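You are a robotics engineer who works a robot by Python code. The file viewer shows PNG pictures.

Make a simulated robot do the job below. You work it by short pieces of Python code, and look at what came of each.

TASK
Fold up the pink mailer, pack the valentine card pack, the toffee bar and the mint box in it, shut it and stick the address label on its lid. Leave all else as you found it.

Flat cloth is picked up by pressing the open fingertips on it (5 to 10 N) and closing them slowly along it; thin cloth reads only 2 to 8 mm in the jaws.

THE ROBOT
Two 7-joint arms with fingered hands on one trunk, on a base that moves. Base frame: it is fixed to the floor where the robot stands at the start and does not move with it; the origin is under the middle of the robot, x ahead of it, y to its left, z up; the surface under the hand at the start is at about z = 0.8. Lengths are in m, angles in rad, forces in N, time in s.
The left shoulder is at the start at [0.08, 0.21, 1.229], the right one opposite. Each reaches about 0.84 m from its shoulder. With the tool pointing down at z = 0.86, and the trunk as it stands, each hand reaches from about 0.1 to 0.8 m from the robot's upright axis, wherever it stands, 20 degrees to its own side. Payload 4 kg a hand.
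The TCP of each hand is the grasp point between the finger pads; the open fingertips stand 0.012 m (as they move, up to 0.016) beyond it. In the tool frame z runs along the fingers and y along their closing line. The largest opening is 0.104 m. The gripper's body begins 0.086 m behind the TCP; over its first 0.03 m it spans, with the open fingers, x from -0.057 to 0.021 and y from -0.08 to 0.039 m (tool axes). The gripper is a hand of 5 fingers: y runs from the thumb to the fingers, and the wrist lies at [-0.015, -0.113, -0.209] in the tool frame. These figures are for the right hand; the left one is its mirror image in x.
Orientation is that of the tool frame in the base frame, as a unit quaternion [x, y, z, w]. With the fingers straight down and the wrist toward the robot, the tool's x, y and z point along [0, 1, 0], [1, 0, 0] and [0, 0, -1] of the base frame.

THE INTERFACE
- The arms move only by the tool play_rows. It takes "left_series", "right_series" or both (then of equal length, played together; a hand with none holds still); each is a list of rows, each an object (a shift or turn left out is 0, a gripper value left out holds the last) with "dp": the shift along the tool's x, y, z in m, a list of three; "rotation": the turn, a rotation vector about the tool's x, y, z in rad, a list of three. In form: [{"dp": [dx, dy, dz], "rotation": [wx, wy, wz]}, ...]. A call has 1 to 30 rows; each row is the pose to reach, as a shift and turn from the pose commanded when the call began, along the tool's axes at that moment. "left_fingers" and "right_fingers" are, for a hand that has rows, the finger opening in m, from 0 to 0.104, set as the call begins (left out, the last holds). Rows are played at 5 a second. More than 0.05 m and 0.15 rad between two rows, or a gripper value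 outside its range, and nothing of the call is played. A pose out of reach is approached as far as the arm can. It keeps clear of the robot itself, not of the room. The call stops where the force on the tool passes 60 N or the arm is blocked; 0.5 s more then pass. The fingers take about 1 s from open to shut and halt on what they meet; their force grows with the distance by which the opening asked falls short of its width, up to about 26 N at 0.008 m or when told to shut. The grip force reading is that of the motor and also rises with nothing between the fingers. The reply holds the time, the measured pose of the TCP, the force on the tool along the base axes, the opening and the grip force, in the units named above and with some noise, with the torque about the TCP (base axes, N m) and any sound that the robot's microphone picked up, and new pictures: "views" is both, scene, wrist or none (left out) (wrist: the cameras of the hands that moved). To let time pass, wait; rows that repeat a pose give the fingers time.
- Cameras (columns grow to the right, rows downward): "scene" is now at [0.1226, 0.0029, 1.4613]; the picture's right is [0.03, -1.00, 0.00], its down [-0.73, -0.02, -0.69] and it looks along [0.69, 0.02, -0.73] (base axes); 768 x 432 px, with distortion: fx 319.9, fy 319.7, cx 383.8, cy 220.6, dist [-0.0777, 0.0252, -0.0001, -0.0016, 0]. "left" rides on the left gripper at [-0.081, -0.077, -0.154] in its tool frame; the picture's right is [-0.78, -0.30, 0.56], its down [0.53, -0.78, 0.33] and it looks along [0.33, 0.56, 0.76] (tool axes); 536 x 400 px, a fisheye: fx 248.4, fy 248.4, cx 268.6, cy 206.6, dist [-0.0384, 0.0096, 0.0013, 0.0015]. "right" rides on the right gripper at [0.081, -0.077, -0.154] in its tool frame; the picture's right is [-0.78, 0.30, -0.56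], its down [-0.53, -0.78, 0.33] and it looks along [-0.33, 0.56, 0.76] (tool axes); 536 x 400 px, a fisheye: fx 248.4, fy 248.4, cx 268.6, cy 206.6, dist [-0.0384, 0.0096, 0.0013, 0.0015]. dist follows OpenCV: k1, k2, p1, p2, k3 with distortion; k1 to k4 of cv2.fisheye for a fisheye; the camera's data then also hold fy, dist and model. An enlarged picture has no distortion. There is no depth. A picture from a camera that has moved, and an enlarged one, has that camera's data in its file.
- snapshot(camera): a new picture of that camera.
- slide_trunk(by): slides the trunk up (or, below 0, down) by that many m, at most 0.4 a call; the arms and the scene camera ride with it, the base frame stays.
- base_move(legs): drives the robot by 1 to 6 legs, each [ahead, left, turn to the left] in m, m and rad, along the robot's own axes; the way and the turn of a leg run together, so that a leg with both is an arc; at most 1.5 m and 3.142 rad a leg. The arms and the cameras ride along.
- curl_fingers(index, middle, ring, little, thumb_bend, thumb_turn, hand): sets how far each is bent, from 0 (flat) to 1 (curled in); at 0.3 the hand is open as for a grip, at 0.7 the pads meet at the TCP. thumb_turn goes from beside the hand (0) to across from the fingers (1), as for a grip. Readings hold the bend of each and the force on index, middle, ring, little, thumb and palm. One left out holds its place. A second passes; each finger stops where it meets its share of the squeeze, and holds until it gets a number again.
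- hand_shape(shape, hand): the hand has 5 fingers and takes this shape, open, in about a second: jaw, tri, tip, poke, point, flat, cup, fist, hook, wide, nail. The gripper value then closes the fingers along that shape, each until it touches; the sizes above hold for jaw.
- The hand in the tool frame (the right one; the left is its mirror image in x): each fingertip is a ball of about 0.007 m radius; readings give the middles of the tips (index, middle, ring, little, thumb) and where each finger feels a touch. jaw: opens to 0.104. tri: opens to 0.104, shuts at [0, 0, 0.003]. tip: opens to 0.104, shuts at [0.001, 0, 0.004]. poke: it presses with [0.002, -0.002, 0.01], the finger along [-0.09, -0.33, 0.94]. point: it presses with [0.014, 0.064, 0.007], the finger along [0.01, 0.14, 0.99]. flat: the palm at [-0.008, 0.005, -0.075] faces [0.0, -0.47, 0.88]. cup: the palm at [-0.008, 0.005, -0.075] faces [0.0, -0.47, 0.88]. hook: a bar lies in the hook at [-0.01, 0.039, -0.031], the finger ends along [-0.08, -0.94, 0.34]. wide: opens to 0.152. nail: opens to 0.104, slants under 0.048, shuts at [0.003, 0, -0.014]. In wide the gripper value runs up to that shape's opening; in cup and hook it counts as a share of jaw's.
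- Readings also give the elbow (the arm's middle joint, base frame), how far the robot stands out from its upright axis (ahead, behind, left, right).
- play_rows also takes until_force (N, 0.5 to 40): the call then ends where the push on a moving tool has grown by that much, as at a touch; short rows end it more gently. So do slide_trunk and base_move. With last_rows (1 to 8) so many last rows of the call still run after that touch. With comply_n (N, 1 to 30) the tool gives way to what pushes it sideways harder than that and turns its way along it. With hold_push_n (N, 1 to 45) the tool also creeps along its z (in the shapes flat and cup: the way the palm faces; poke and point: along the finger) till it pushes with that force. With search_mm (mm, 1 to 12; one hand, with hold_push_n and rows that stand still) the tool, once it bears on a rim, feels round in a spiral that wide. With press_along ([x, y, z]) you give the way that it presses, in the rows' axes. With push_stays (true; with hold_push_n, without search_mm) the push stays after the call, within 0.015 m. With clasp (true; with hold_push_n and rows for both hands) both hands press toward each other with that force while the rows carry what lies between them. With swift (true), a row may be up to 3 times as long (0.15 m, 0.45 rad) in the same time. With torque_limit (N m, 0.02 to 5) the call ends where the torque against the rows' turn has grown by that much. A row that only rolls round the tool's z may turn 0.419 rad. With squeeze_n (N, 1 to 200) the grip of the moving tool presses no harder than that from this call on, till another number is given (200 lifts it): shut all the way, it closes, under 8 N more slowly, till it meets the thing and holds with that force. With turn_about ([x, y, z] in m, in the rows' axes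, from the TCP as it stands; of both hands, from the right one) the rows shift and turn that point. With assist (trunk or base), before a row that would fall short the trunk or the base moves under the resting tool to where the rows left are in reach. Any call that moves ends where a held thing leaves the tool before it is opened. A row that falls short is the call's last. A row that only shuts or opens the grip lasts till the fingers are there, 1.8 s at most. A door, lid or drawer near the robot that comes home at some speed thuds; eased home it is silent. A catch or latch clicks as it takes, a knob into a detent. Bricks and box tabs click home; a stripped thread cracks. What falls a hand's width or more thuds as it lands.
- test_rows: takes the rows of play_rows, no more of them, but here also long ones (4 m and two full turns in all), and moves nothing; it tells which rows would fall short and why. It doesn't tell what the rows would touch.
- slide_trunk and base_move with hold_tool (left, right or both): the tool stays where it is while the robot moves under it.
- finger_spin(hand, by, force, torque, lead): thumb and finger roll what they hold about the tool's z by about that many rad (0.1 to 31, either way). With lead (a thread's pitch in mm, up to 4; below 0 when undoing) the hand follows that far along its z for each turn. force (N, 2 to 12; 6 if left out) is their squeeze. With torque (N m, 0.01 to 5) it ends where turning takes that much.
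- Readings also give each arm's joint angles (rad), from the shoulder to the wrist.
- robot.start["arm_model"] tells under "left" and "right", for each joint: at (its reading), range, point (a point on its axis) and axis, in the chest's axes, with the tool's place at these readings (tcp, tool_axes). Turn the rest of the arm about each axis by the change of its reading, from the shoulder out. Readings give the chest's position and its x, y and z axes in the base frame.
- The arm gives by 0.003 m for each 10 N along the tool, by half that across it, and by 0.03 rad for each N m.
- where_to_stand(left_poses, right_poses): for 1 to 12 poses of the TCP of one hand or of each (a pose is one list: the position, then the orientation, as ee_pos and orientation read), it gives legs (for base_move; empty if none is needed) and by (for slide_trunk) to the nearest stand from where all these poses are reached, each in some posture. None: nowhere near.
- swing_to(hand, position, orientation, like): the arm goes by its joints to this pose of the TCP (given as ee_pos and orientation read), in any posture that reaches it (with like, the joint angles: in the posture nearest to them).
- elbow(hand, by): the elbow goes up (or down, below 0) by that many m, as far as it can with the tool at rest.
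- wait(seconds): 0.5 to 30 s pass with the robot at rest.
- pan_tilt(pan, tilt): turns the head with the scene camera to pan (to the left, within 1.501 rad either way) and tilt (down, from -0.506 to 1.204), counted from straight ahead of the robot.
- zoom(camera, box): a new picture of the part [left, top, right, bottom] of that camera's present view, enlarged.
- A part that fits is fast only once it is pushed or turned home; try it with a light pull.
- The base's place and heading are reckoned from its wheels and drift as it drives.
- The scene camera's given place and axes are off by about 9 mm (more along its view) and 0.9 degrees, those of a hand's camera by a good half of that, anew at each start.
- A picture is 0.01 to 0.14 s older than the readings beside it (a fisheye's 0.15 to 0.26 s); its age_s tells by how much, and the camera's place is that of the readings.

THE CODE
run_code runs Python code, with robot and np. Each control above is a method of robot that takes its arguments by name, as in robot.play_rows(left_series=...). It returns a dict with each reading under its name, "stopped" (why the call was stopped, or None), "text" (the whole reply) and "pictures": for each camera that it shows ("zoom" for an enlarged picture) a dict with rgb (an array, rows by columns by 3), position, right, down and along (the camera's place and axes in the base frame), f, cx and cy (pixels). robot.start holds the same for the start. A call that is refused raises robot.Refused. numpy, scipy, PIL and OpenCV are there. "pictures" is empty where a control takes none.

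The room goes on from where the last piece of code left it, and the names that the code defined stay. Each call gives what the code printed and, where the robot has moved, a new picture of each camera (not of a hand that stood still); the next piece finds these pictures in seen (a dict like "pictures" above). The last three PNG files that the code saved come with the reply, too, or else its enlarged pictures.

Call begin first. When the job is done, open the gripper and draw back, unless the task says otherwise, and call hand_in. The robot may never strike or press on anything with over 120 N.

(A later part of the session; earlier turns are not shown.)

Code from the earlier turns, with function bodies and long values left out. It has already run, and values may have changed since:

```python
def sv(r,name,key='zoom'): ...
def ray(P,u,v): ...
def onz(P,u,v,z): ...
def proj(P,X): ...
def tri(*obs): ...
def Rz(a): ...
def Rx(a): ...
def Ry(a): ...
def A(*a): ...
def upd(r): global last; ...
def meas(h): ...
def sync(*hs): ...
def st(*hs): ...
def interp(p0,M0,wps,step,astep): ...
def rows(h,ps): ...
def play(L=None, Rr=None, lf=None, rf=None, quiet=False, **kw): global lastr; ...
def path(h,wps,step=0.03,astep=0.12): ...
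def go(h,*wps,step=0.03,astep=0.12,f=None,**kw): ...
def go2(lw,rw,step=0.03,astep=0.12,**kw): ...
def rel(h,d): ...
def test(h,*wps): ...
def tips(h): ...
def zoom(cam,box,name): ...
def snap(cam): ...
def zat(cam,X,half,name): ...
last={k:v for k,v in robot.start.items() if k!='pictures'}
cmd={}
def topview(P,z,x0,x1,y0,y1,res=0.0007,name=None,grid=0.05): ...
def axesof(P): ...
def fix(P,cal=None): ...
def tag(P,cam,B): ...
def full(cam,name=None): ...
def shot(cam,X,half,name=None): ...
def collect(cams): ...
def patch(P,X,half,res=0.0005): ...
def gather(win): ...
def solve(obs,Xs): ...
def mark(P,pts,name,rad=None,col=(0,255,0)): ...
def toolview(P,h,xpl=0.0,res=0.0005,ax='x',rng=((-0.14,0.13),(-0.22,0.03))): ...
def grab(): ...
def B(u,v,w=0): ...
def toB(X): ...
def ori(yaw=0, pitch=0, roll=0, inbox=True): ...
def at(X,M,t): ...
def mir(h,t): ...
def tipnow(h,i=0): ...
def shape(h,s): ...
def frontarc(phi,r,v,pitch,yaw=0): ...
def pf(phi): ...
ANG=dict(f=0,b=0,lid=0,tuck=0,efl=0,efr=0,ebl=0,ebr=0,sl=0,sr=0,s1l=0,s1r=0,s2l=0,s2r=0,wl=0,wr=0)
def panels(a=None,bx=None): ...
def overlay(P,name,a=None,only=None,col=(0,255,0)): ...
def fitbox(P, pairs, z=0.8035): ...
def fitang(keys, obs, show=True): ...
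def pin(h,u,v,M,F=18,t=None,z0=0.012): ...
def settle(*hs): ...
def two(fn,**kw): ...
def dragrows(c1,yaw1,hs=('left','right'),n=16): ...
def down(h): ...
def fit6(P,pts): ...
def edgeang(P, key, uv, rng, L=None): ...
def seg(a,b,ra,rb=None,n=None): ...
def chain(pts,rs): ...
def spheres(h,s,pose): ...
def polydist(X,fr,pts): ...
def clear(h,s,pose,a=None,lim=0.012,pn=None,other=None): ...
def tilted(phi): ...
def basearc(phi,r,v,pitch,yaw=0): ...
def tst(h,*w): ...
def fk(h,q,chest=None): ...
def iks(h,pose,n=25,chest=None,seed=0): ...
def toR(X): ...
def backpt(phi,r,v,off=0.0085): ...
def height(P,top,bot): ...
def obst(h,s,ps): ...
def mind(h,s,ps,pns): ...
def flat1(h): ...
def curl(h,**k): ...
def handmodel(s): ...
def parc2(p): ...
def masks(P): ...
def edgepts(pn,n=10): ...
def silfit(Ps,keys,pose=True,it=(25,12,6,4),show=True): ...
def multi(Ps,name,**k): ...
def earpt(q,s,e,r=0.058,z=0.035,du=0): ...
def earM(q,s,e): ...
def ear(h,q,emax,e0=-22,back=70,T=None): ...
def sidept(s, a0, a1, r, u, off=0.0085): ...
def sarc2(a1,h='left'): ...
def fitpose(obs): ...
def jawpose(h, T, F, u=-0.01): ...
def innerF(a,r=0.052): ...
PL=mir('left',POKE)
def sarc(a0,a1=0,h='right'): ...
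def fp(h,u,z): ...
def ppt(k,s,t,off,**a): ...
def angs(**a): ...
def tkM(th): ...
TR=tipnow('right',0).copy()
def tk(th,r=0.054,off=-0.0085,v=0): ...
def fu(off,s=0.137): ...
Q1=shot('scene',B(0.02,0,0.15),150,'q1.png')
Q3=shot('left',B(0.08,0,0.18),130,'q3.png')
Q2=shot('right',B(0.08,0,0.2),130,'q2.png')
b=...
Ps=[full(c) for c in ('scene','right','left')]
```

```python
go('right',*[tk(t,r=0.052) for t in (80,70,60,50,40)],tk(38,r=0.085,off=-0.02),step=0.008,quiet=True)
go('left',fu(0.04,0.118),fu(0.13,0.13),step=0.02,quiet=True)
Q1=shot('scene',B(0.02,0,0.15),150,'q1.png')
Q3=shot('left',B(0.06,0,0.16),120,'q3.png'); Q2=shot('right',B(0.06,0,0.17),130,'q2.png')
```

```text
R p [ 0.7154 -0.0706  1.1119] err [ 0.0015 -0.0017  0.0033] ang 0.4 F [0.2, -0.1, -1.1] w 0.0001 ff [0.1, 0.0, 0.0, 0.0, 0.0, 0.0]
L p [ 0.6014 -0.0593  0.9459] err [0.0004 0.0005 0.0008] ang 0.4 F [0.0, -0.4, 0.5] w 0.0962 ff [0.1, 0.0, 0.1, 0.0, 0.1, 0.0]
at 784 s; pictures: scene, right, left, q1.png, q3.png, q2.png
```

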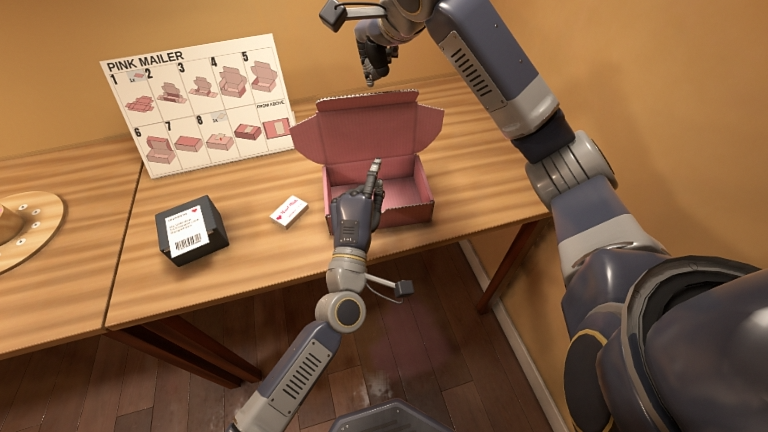

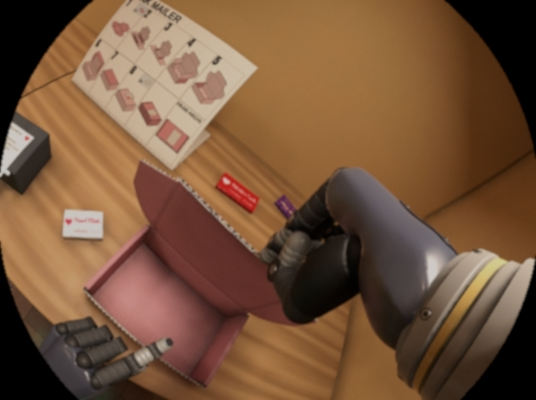

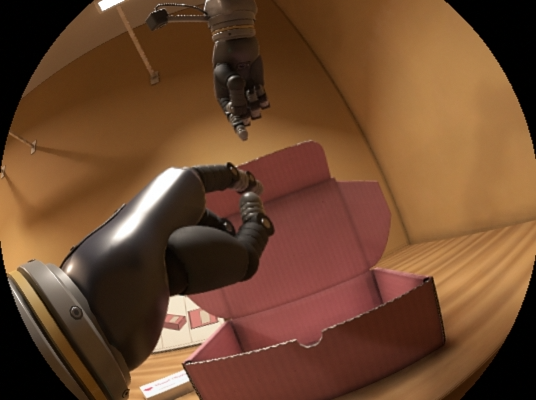

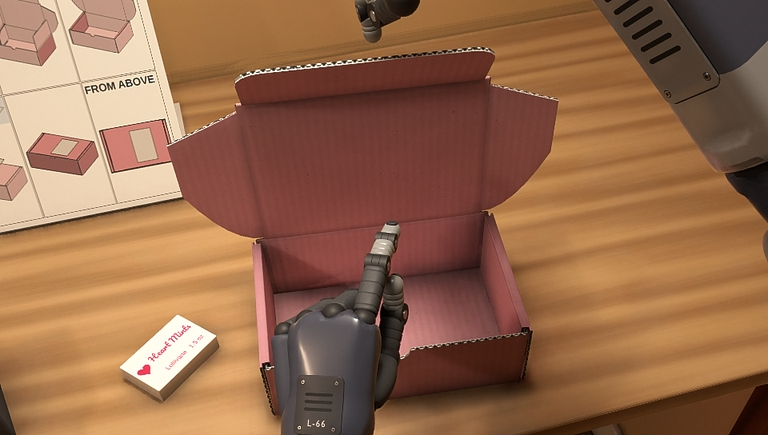

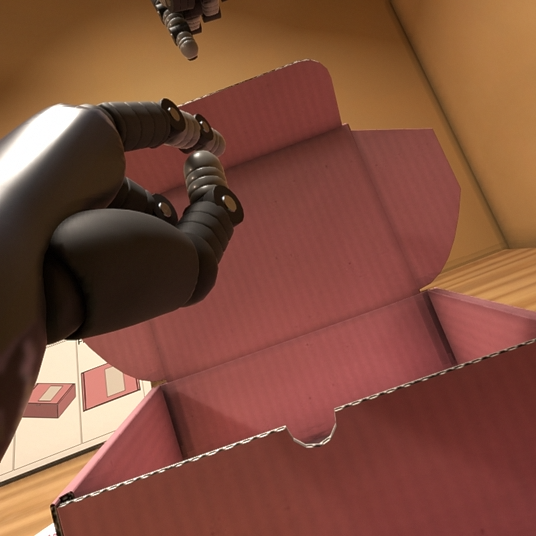

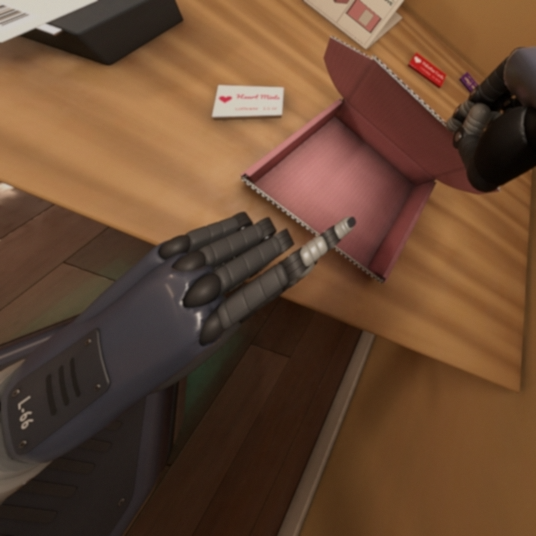

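```python
fitpose([(Q1,(-0.078,-0.118,0.001),(522,380)),(Q1,(-0.078,0.118,0.001),(275,414)),(Q1,(0.074,-0.107,0.0026),(480,265)),(Q1,(0.079,0.113,0.075),(257,241)),(Q1,(0.079,-0.113,0.075),(488,212))])
fitang(['lid','tuck'],[(Q1,'lid',1,(490,78)),(Q1,'lid',2,(237,104)),(Q1,'tuck',3,(474,47)),(Q1,'tuck',4,(252,71))])
multi([Q1,Q2,Q3],'m.png')
def tk(th,r=0.054,off=-0.0085,v=0): return at(ppt('tuck',r,v,off,tuck=th),tkM(th+ANG['lid']),TR)
for Mp in (ori(-45,18),ori(-60,18),ori(-75,15)):
    pp=at(B(-0.01,0.02,0.0095),Mp,PL)
    print('pin',clear('left','poke',pp,angs(tuck=130)))
    for th in (60,90,110,135): print('  ',th,clear('right','poke',tk(th),angs(tuck=th),other=('poke',pp)))
```

```text
{'c': array([ 0.6944, -0.0679,  0.8012]), 'yaw': np.float64(1.7567115152860406)} d [0.0213 0.0004 0.2376] res [ 0.9 -0.4  0.2  0.3 -2.3  2.8  2.3 -1.7 -1.4 -0.3]
{'lid': 4.2, 'tuck': 36.8} res [ 1.2 -1.3  0.4  0.   4.1 -0.1  5.7 -1.2]
pin index/base:0 index/table:2 thumb/f:11
   60 index/tuck:1
   90 index/tuck:1
   110 index/tuck:1
   135 cam/other cam:1 index/tuck:1
pin index/base:0 index/table:2
   60 index/tuck:1
   90 index/tuck:1
   110 index/tuck:1
   135 index/tuck:1
pin index/base:0 index/table:2
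   60 index/tuck:1
   90 index/tuck:1
   110 index/tuck:1
   135 index/tuck:1
at 784 s; pictures: m.png
```

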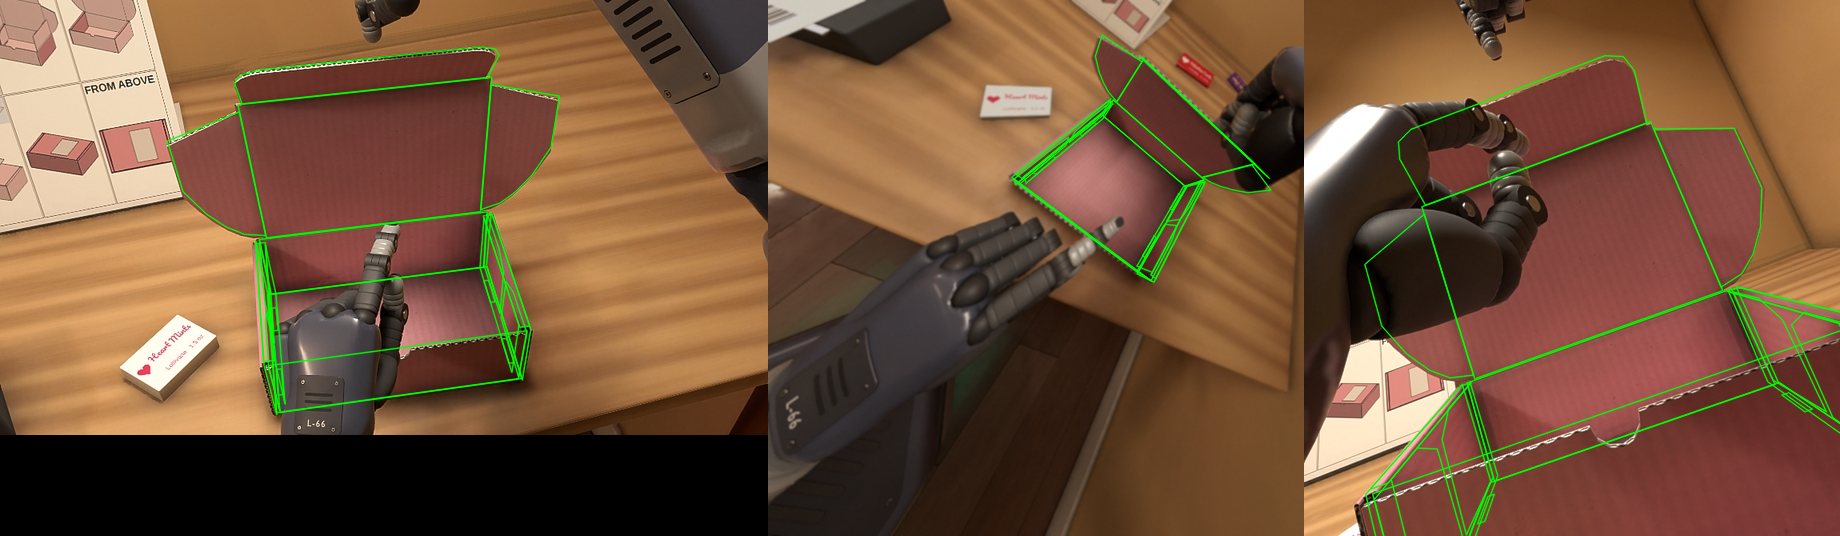

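```python
def tkM(th): return ori(20,np.interp(th,[0,45,90,140],[-3,12,38,72]))
go('left',at(B(-0.06,0.03,0.16),ori(-45,35),PL),quiet=True)
shape('left','poke'); print(last['left_bend'],tipnow('left',0))
Mp=ori(-62,18)
go('left',at(B(-0.005,0.02,0.13),Mp,PL),quiet=True)
pin('left',-0.005,0.02,Mp,F=14)
go('right',tk(30,r=0.085,off=-0.015),tk(33,r=0.053,off=-0.012),step=0.012,quiet=True)
for a,b in ((33,65),(65,95)):
    ps=path('right',[tk(t,r=0.053) for t in list(range(a+4,b,4))+[b]],step=0.004)
    play(Rr=ps+[ps[-1]]*1,quiet=True); st(); print(b,toB(tips('left')[0]),toB(tips('right')[0]))
Ps=[full(c) for c in ('scene','right','left')]; multi(Ps,'m.png',a=angs(tuck=b-5))
```

```text
L p [ 0.6348 -0.0355  0.9625] err [ 0.0013  0.0001 -0.001 ] ang 0.2 F [0.3, -0.7, -0.1] w 0.0962 ff [0.0, 0.0, 0.0, 0.0, 0.1, 0.0]
[0.71, 0.93, 0.95, 0.96, 1.0, 1.0] [-0.0027  0.0015  0.0029]
L p [ 0.6894 -0.0453  0.9339] err [-0.001  -0.0005 -0.0003] ang 0.1 F [-0.1, -0.1, -0.4] w 0.0 ff [0.1, 0.1, 0.0, 0.1, 0.1, 0.0]
L p [ 0.6901 -0.0462  0.8243] err [ 0.0001 -0.0015 -0.0007] ang 0.1 F [-0.5, -0.9, 0.0] w 0.0 ff [0.1, 0.1, 0.1, 0.0, 0.0, 0.0]
STOPPED stopped in row 5 (left hand): the force on the tool changed by as much as was asked; the commanded pose now lies on the row's line, as far along as the tool got
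L p [ 0.6898 -0.0445  0.8121] err [0. 0. 0.] ang 0.0 F [0.7, -0.2, -0.3] w 0.0 ff [0.4, 0.1, 0.0, 0.1, 0.0, 0.0]
>> left_mean force: [-3.82, 0.07, 12.62] | left_touch: [[-0.0054, 0.0017, 0.01], -, -, -, -] | right_mean force: [0.06, -0.1, -0.07]
L p [ 0.6894 -0.0443  0.8126] err [0. 0. 0.] ang 0.0 F [-4.4, 0.2, 15.4] w 0.0 ff [14.4, 0.0, 0.1, 0.0, 0.0, 0.1]
tip [-0.0064  0.0231  0.0093]
R p [ 0.7521 -0.0696  1.0844] err [-0.0005 -0.0019  0.0039] ang 0.4 F [0.7, -0.3, 0.0] w 0.0001 ff [0.1, 0.0, 0.0, 0.0, 0.0, 0.1]
L p [ 0.6938 -0.0445  0.8096] err [ 0.0044 -0.0002 -0.003 ] ang 0.5 F [1.2, 0.7, 14.2] w 0.0 ff [14.2, 0.0, 0.1, 0.0, 0.0, 0.1]
R p [ 0.7279 -0.0701  1.0626] err [ 0.0013 -0.0013  0.0034] ang 0.3 F [0.1, -0.3, 1.0] w 0.0001 ff [0.9, 0.1, 0.0, 0.0, 0.0, 0.0]
65 [0.0001 0.0196 0.0049] [0.0361 0.0001 0.2584]
L p [ 0.6936 -0.0449  0.8097] err [ 0.0042 -0.0006 -0.0029] ang 0.5 F [2.9, -1.4, 13.6] w 0.0 ff [13.8, 0.0, 0.1, 0.0, 0.1, 0.0]
R p [ 0.7155 -0.0705  1.0402] err [-0.0016 -0.0011  0.0077] ang 1.0 F [-1.3, 0.9, 5.2] w 0.0001 ff [4.9, 0.0, 0.0, 0.0, 2.3, 0.0]
95 [-0.0011  0.02    0.0057] [ 0.0222 -0.0001  0.237 ]
at 803 s; pictures: scene, right, left, m.png
```

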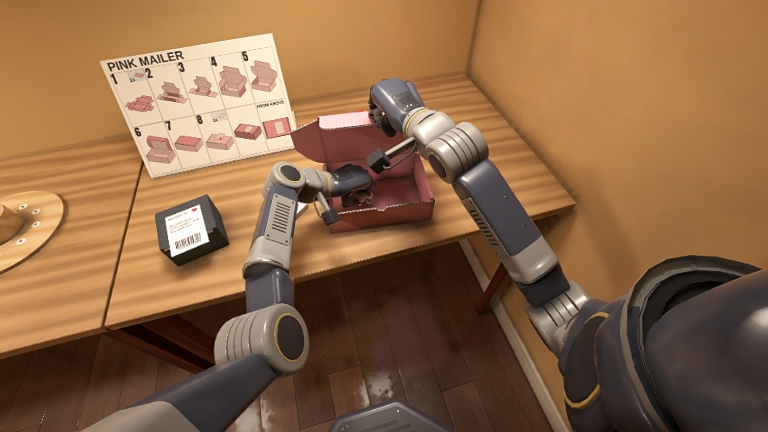

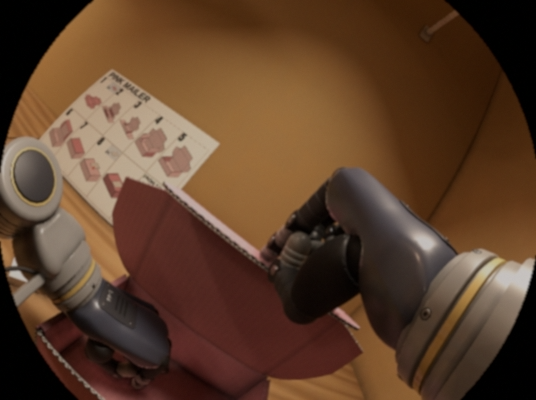

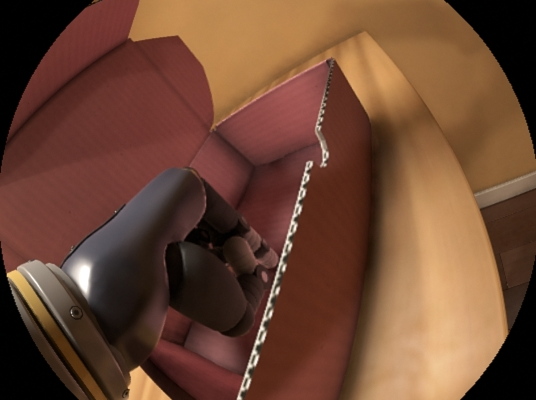

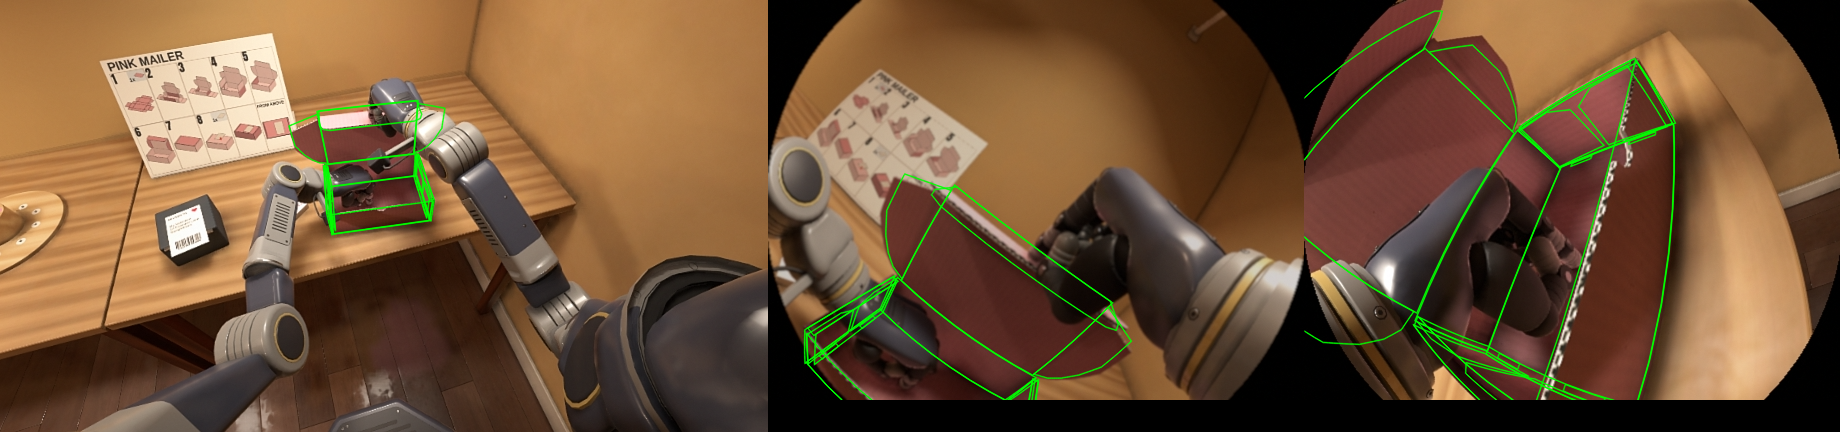

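```python
print(last['right_touch'],last['right_fingertips'])
Q1=shot('scene',B(0.04,0.03,0.2),90,'q1.png')
Q3=shot('left',B(0.05,-0.1,0.2),90,'q3.png'); Q2=shot('right',B(0.05,0.09,0.2),90,'q2.png')
multi([Q1,Q2,Q3],'m.png',a=angs(lid=12,tuck=72))
```

```text
[[0.0029, -0.0039, 0.0064], None, None, None, [-0.0009, -0.0203, -0.019]] [[0.0026, 0.0001, 0.003], [-0.0092, -0.0025, -0.0466], [-0.0249, -0.0067, -0.0549], [-0.0375, -0.0088, -0.0627], [0.0056, -0.0033, -0.0415]]
at 803 s; pictures: q3.png, q2.png, m.png
```

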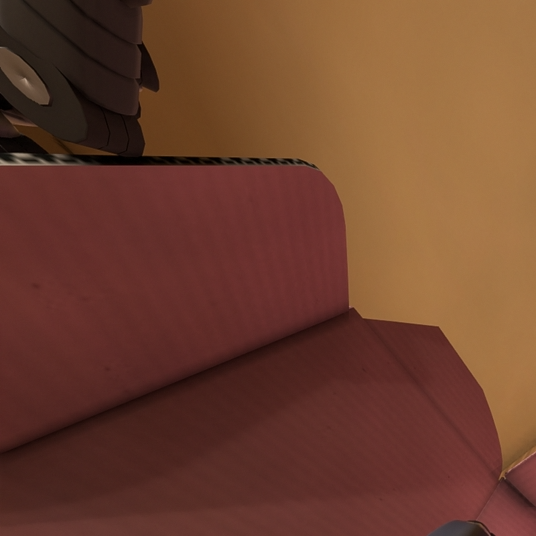

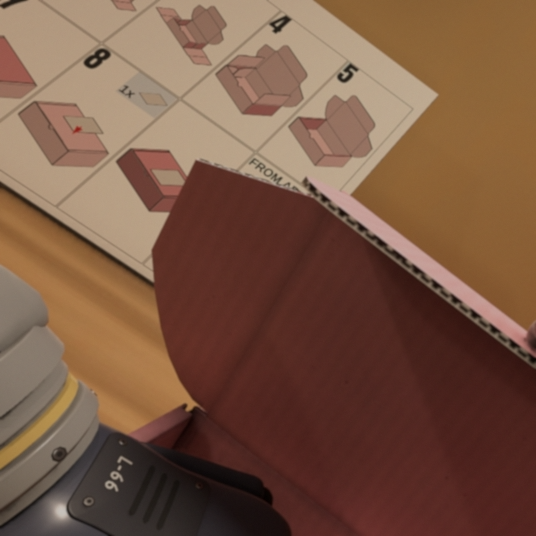

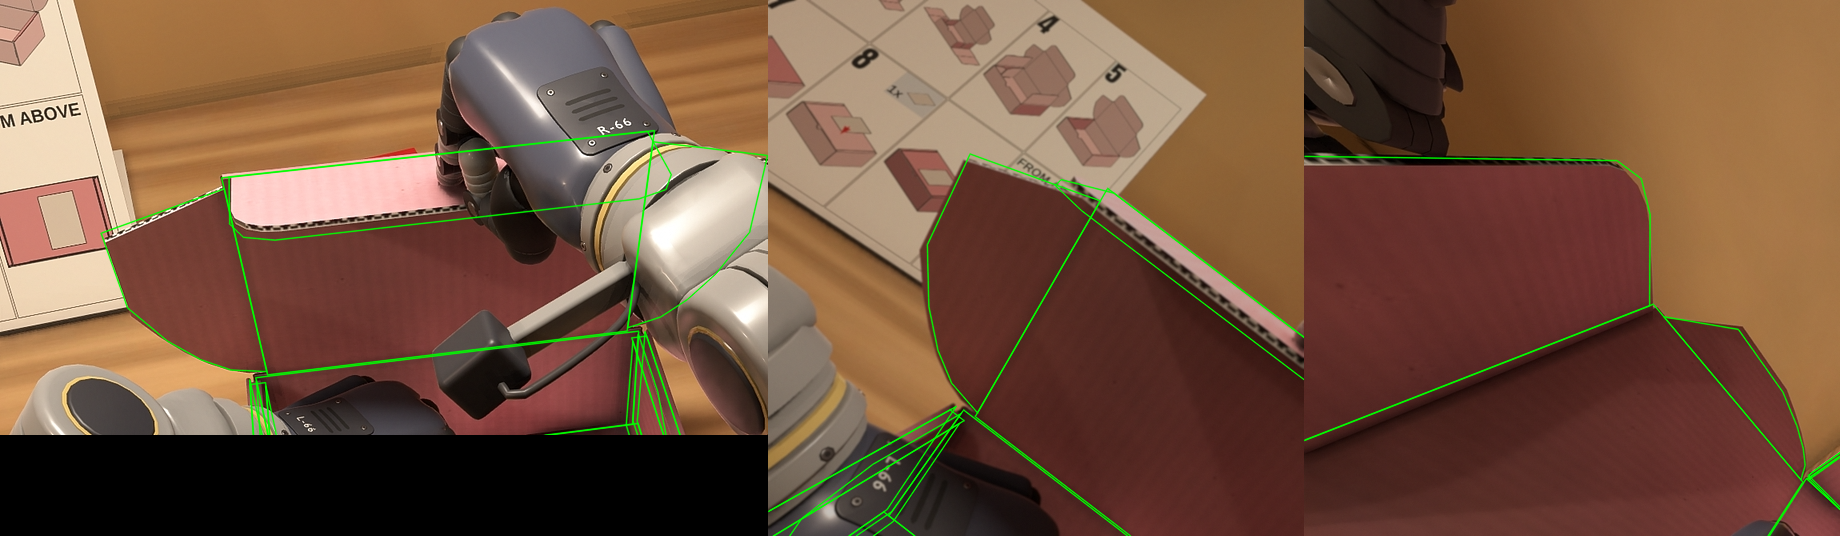

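```python
def tk2(th,lid,r,off=-0.0085,pit=None):
    pit=np.interp(th+lid,[60,90,140],[15,32,72]) if pit is None else pit
    return at(ppt('tuck',r,0,off,tuck=th,lid=lid),ori(20,pit),TR)
print(toB(ppt('tuck',0.036,0,-0.0085,tuck=70,lid=12)), toB(cmd['right'][0]+cmd['right'][1]@TR))
W=[(85,11,0.040),(95,10,0.044),(105,8,0.048)]
ps=path('right',[tk2(*w) for w in W],step=0.004,astep=0.05)
play(Rr=ps+[ps[-1]]*1,quiet=True); st(); print(toB(tips('left')[0]),toB(tips('right')[0]),last['right_touch'])
Q1=shot('scene',B(0.04,0.03,0.2),90,'q1.png')
Q3=shot('left',B(0.05,-0.1,0.2),90,'q3.png'); Q2=shot('right',B(0.05,0.09,0.2),90,'q2.png')
multi([Q1,Q2,Q3],'m.png',a=angs(lid=8,tuck=95))
```

```text
[ 0.0227 -0.      0.2391] [ 0.023  -0.      0.2283]
L p [ 0.6948 -0.0455  0.8114] err [ 0.0054 -0.0012 -0.0012] ang 0.6 F [4.7, -2.5, 13.4] w 0.0 ff [13.0, 0.0, 0.1, 0.1, 0.1, 0.0]
R p [ 0.7118 -0.0716  1.0267] err [-0.0008 -0.0019  0.006 ] ang 0.4 F [-1.0, 0.0, 5.2] w 0.0001 ff [5.4, 0.0, 0.0, 0.1, 0.0, 0.0]
[-0.002   0.0198  0.0076] [ 0.0186 -0.001   0.2237] [[0.0029, -0.0028, 0.006], None, None, None, None]
at 805 s; pictures: scene, right, q3.png, q2.png, m.png
```

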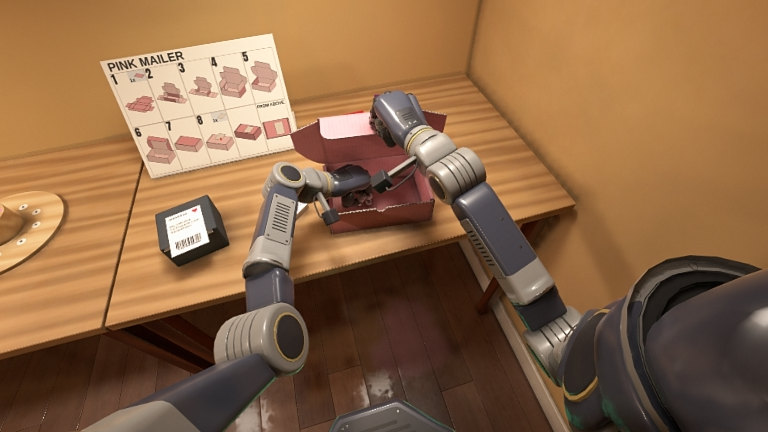

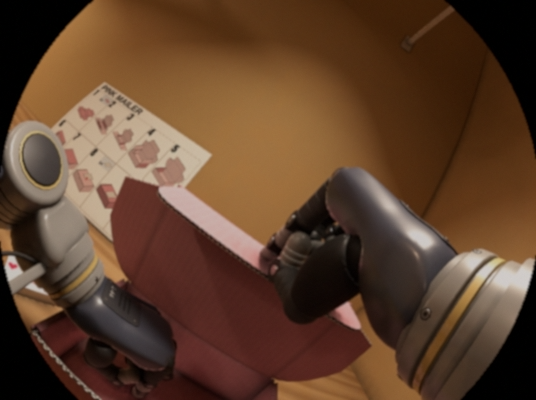

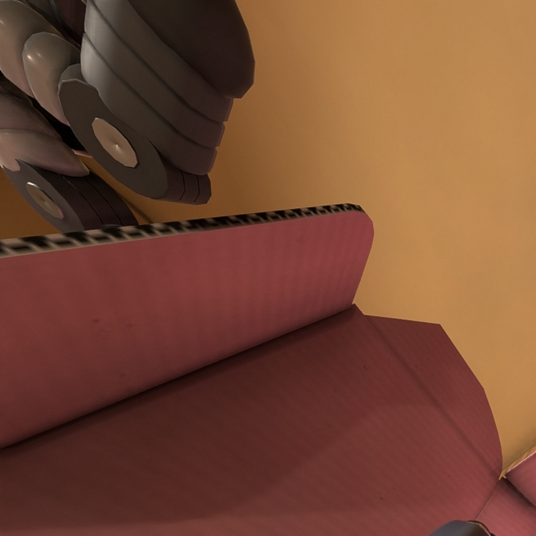

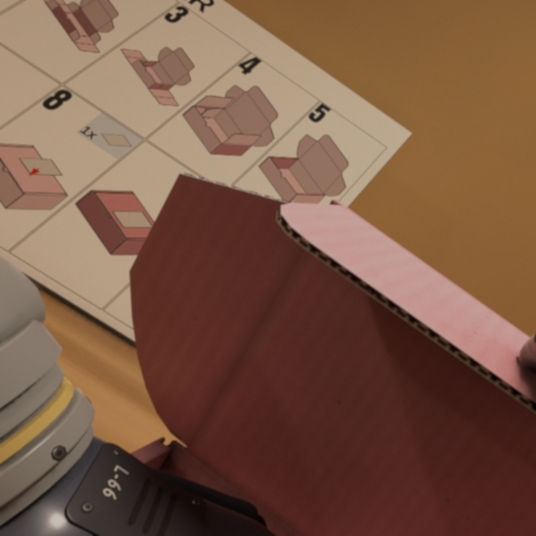

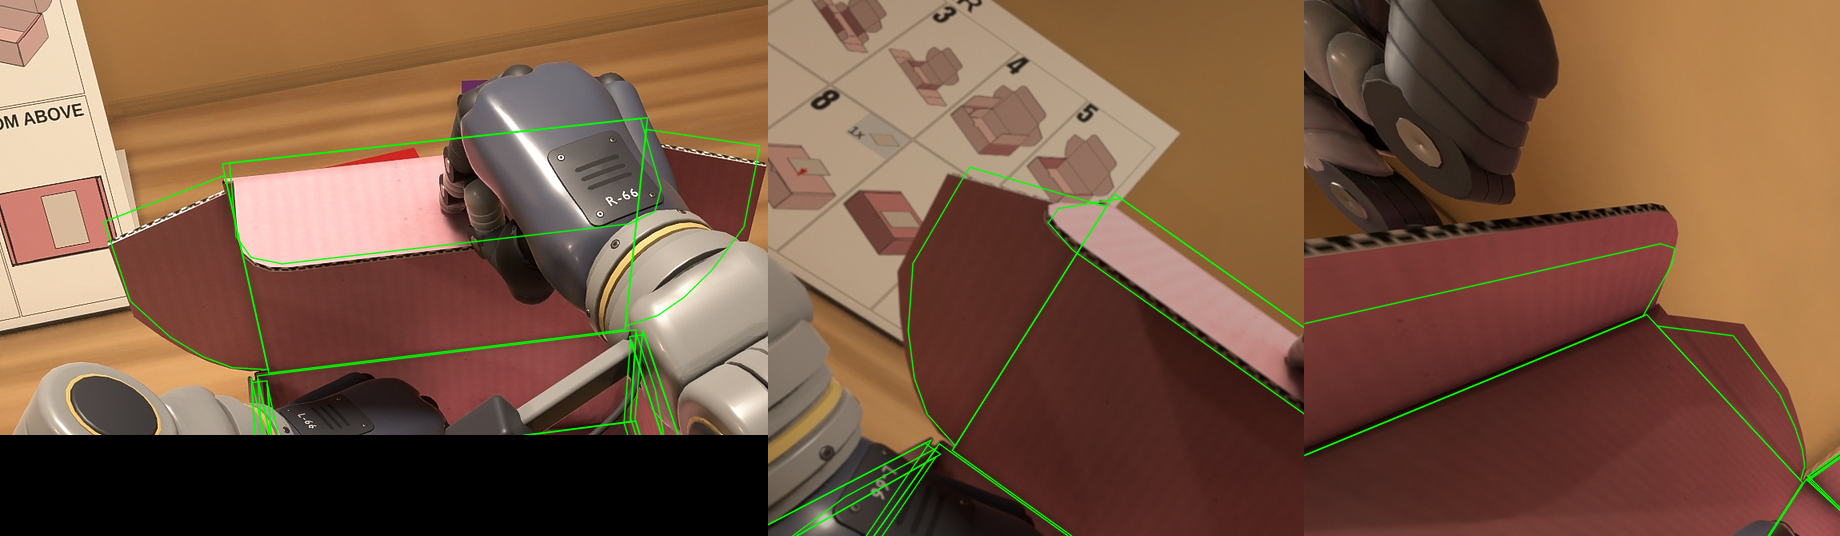

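```python
pp=meas('left')
W=[(95,12.5,0.036),(105,11,0.037),(115,9,0.038),(125,7,0.039),(130,6,0.04)]
for w in W: print(w,clear('right','poke',tk2(*w),angs(tuck=w[0],lid=w[1]),other=('poke',pp)))
ps=path('right',[tk2(*w,off=-0.0035) for w in W],step=0.004,astep=0.05)
play(Rr=ps+[ps[-1]]*1,quiet=True); st(); print(toB(tips('left')[0]),toB(tips('right')[0]),last['right_touch'])
Q1=shot('scene',B(0.04,0.03,0.2),90,'q1.png')
Q3=shot('left',B(0.05,-0.1,0.2),90,'q3.png'); Q2=shot('right',B(0.05,0.09,0.2),90,'q2.png')
multi([Q1,Q2,Q3],'m.png',a=angs(lid=6,tuck=130))
```

```text
(95, 12.5, 0.036) index/tuck:1
(105, 11, 0.037) index/tuck:1
(115, 9, 0.038) index/tuck:1
(125, 7, 0.039) index/tuck:1
(130, 6, 0.04) index/tuck:1
L p [ 0.6927 -0.0444  0.8118] err [ 0.0033 -0.0001 -0.0008] ang 0.5 F [0.5, -0.7, 14.3] w 0.0 ff [14.5, 0.0, 0.1, 0.0, 0.0, 0.0]
R p [ 0.7308 -0.0701  1.0104] err [-0.0026 -0.0008  0.0062] ang 0.8 F [-0.8, -1.1, 5.1] w 0.0001 ff [5.1, 0.1, 0.0, 0.0, 0.0, 0.1]
[-0.0027  0.0207  0.0074] [0.0405 0.0004 0.2111] [[0.0005, 0.0013, 0.0068], None, None, None, None]
at 809 s; pictures: scene, right, q3.png, q2.png, m.png
```

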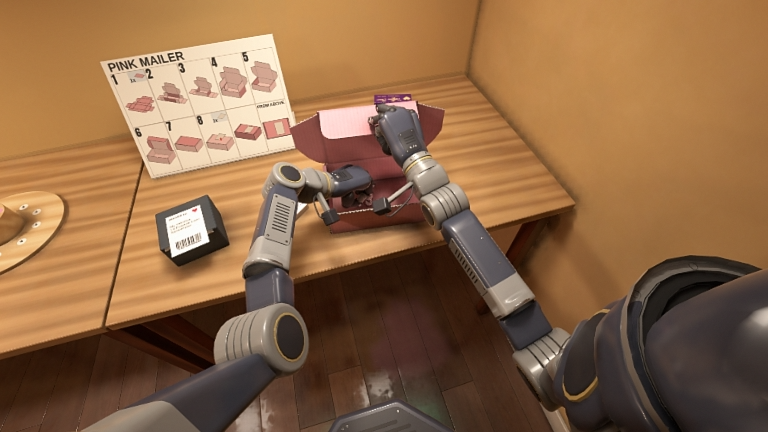

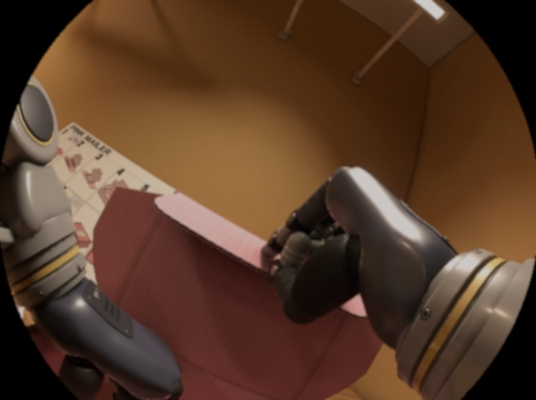

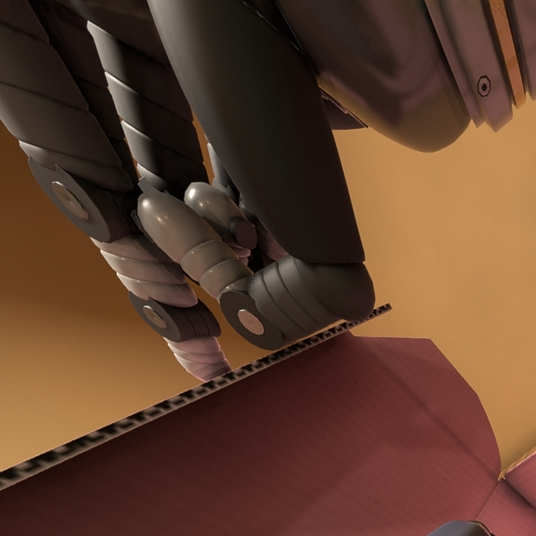

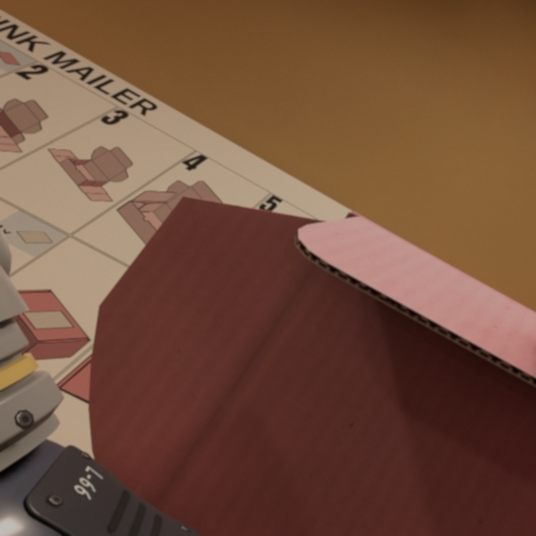

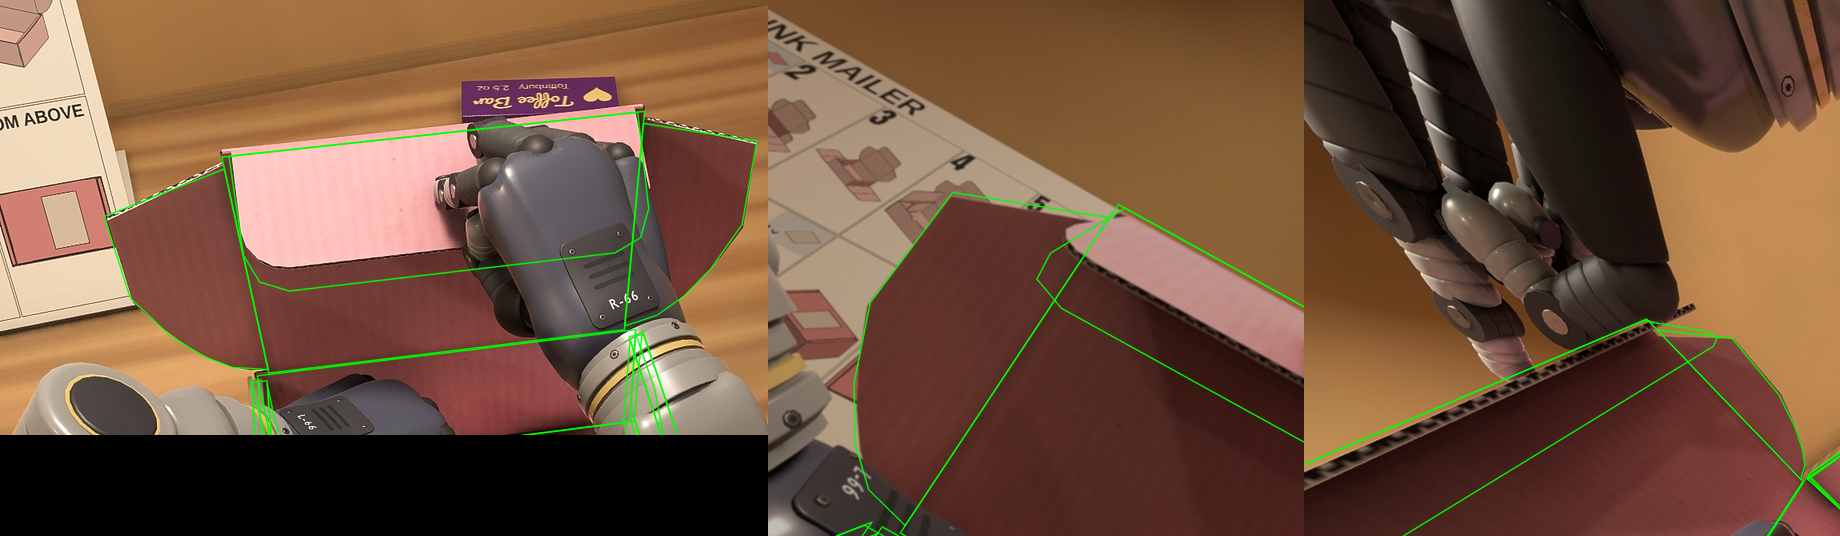

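```python
fitang(['lid','tuck'],[(Q1,'lid',1,(643,107)),(Q1,'lid',2,(222,153)),(Q1,'tuck',4,(278,267)),(Q3,'tuck',3,(385,308))])
W=[(138,5,0.041),(146,4,0.042),(150,4,0.043)]
for w in W: print(w,clear('right','poke',tk2(*w,pit=74),angs(tuck=w[0]-20,lid=w[1]),other=('poke',pp)))
ps=path('right',[tk2(*w,off=-0.0035,pit=72) for w in W],step=0.004,astep=0.05)
play(Rr=ps+[ps[-1]]*1,quiet=True); st(); print(toB(tips('left')[0]),toB(tips('right')[0]),last['right_touch'])
Q1=shot('scene',B(0.04,0.03,0.2),90,'q1.png')
Q3=shot('left',B(0.05,-0.1,0.2),90,'q3.png'); Q2=shot('right',B(0.05,0.09,0.2),90,'q2.png')
multi([Q1,Q2,Q3],'m.png',a=angs(lid=4,tuck=128))
```

```text
{'lid': 4.0, 'tuck': 114.4} res [-1.3 -2.2 -1.1 -2.9  6.6  3.4 -1.2 -1.3]
(138, 5, 0.041) index/tuck:-5 thumb/tuck:-1
(146, 4, 0.042) index/tuck:-6 thumb/tuck:0
(150, 4, 0.043) index/tuck:-6 thumb/tuck:2
L p [ 0.6928 -0.0444  0.8113] err [ 0.0034 -0.0001 -0.0013] ang 0.4 F [1.8, -0.7, 13.6] w 0.0 ff [13.6, 0.0, 0.0, 0.0, 0.0, 0.1]
R p [ 0.7438 -0.0701  0.9996] err [-0.0025 -0.0011  0.0065] ang 0.8 F [-1.4, 0.0, 6.6] w 0.0001 ff [6.2, 0.1, 0.1, 0.0, 0.0, 0.0]
[-0.0026  0.0207  0.0068] [ 0.0539 -0.0012  0.2023] [[0.0003, 0.0027, 0.0088], None, None, None, None]
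at 810 s; pictures: scene, right, q3.png, q2.png, m.png
```

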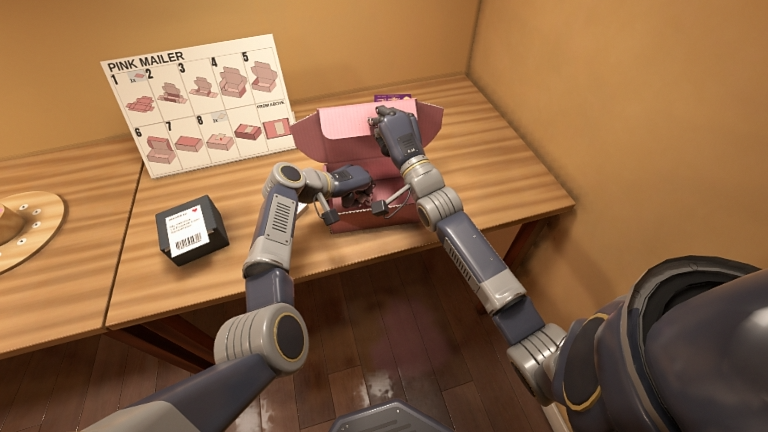

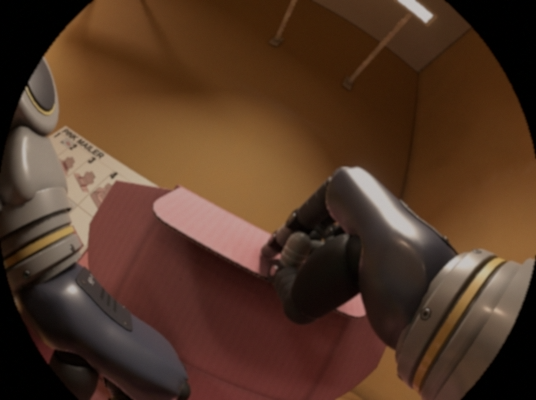

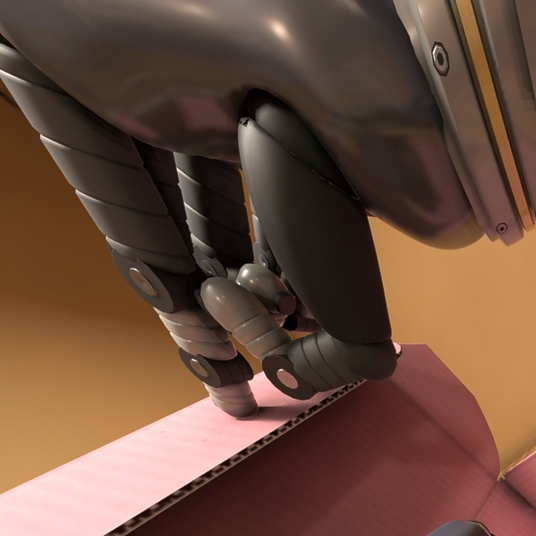

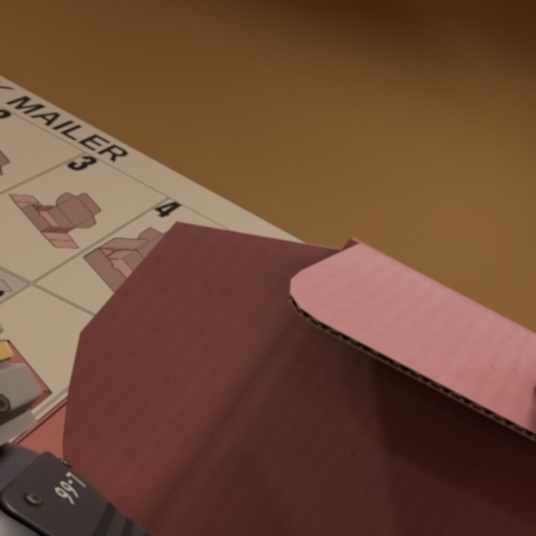

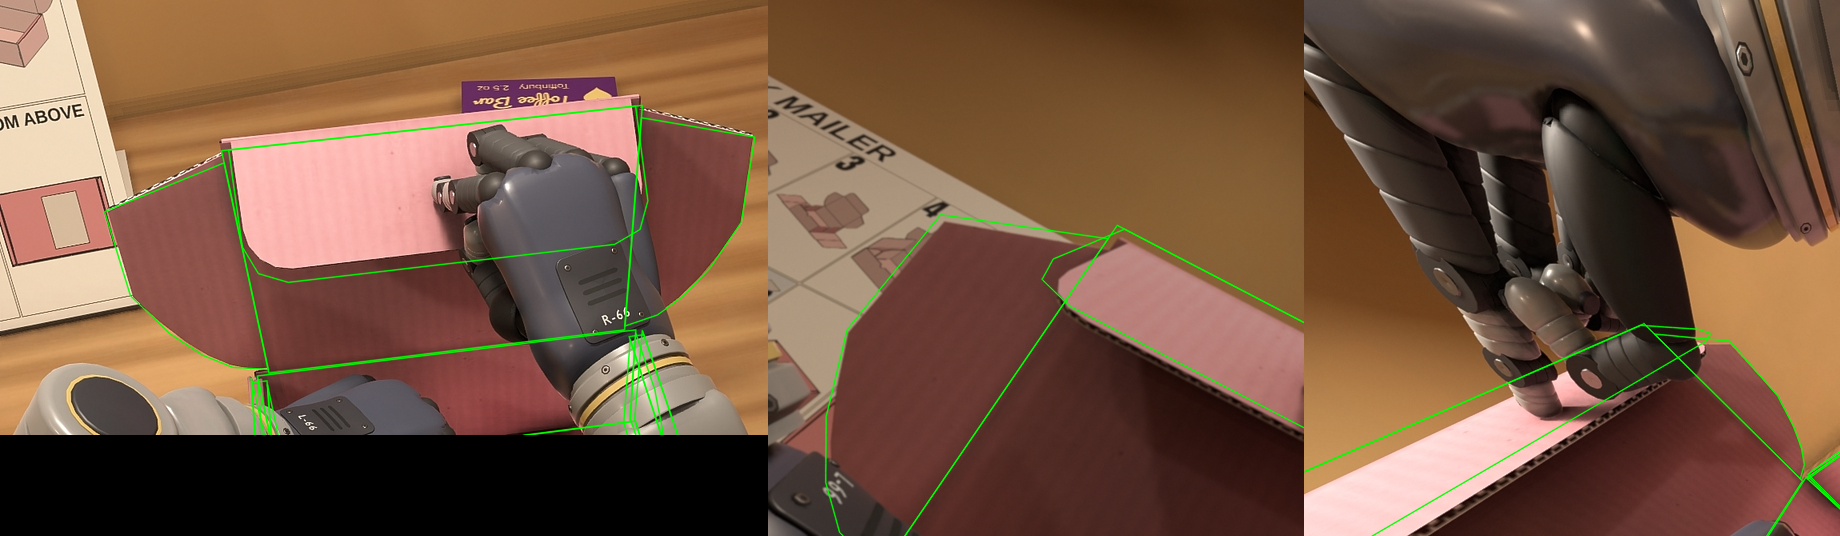

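```python
W=[(135,4,0.042),(120,4,0.042),(105,4,0.042),(90,4,0.042),(75,4,0.043),(60,4,0.05)]
ps=path('right',[tk2(*w,pit=np.interp(w[0],[60,135],[35,68])) for w in W],step=0.006,astep=0.06)
play(Rr=ps,quiet=True); 
go('right',at(B(0.0,-0.05,0.30),ori(30,30),TR),quiet=True)
Q1=shot('scene',B(0.04,0.0,0.16),130,'q1.png')
Q3=shot('left',B(0.05,-0.1,0.2),90,'q3.png'); Q2=shot('right',B(0.05,0.05,0.2),100,'q2.png')
multi([Q1,Q2,Q3],'m.png',a=angs(lid=4,tuck=88))
```

```text
R p [ 0.6976 -0.1214  1.1081] err [ 0.0009 -0.0017  0.0037] ang 0.5 F [-0.4, -0.7, 0.8] w 0.0001 ff [0.0, 0.1, 0.0, 0.0, 0.1, 0.1]
at 815 s; pictures: scene, right, q3.png, q2.png, m.png
```

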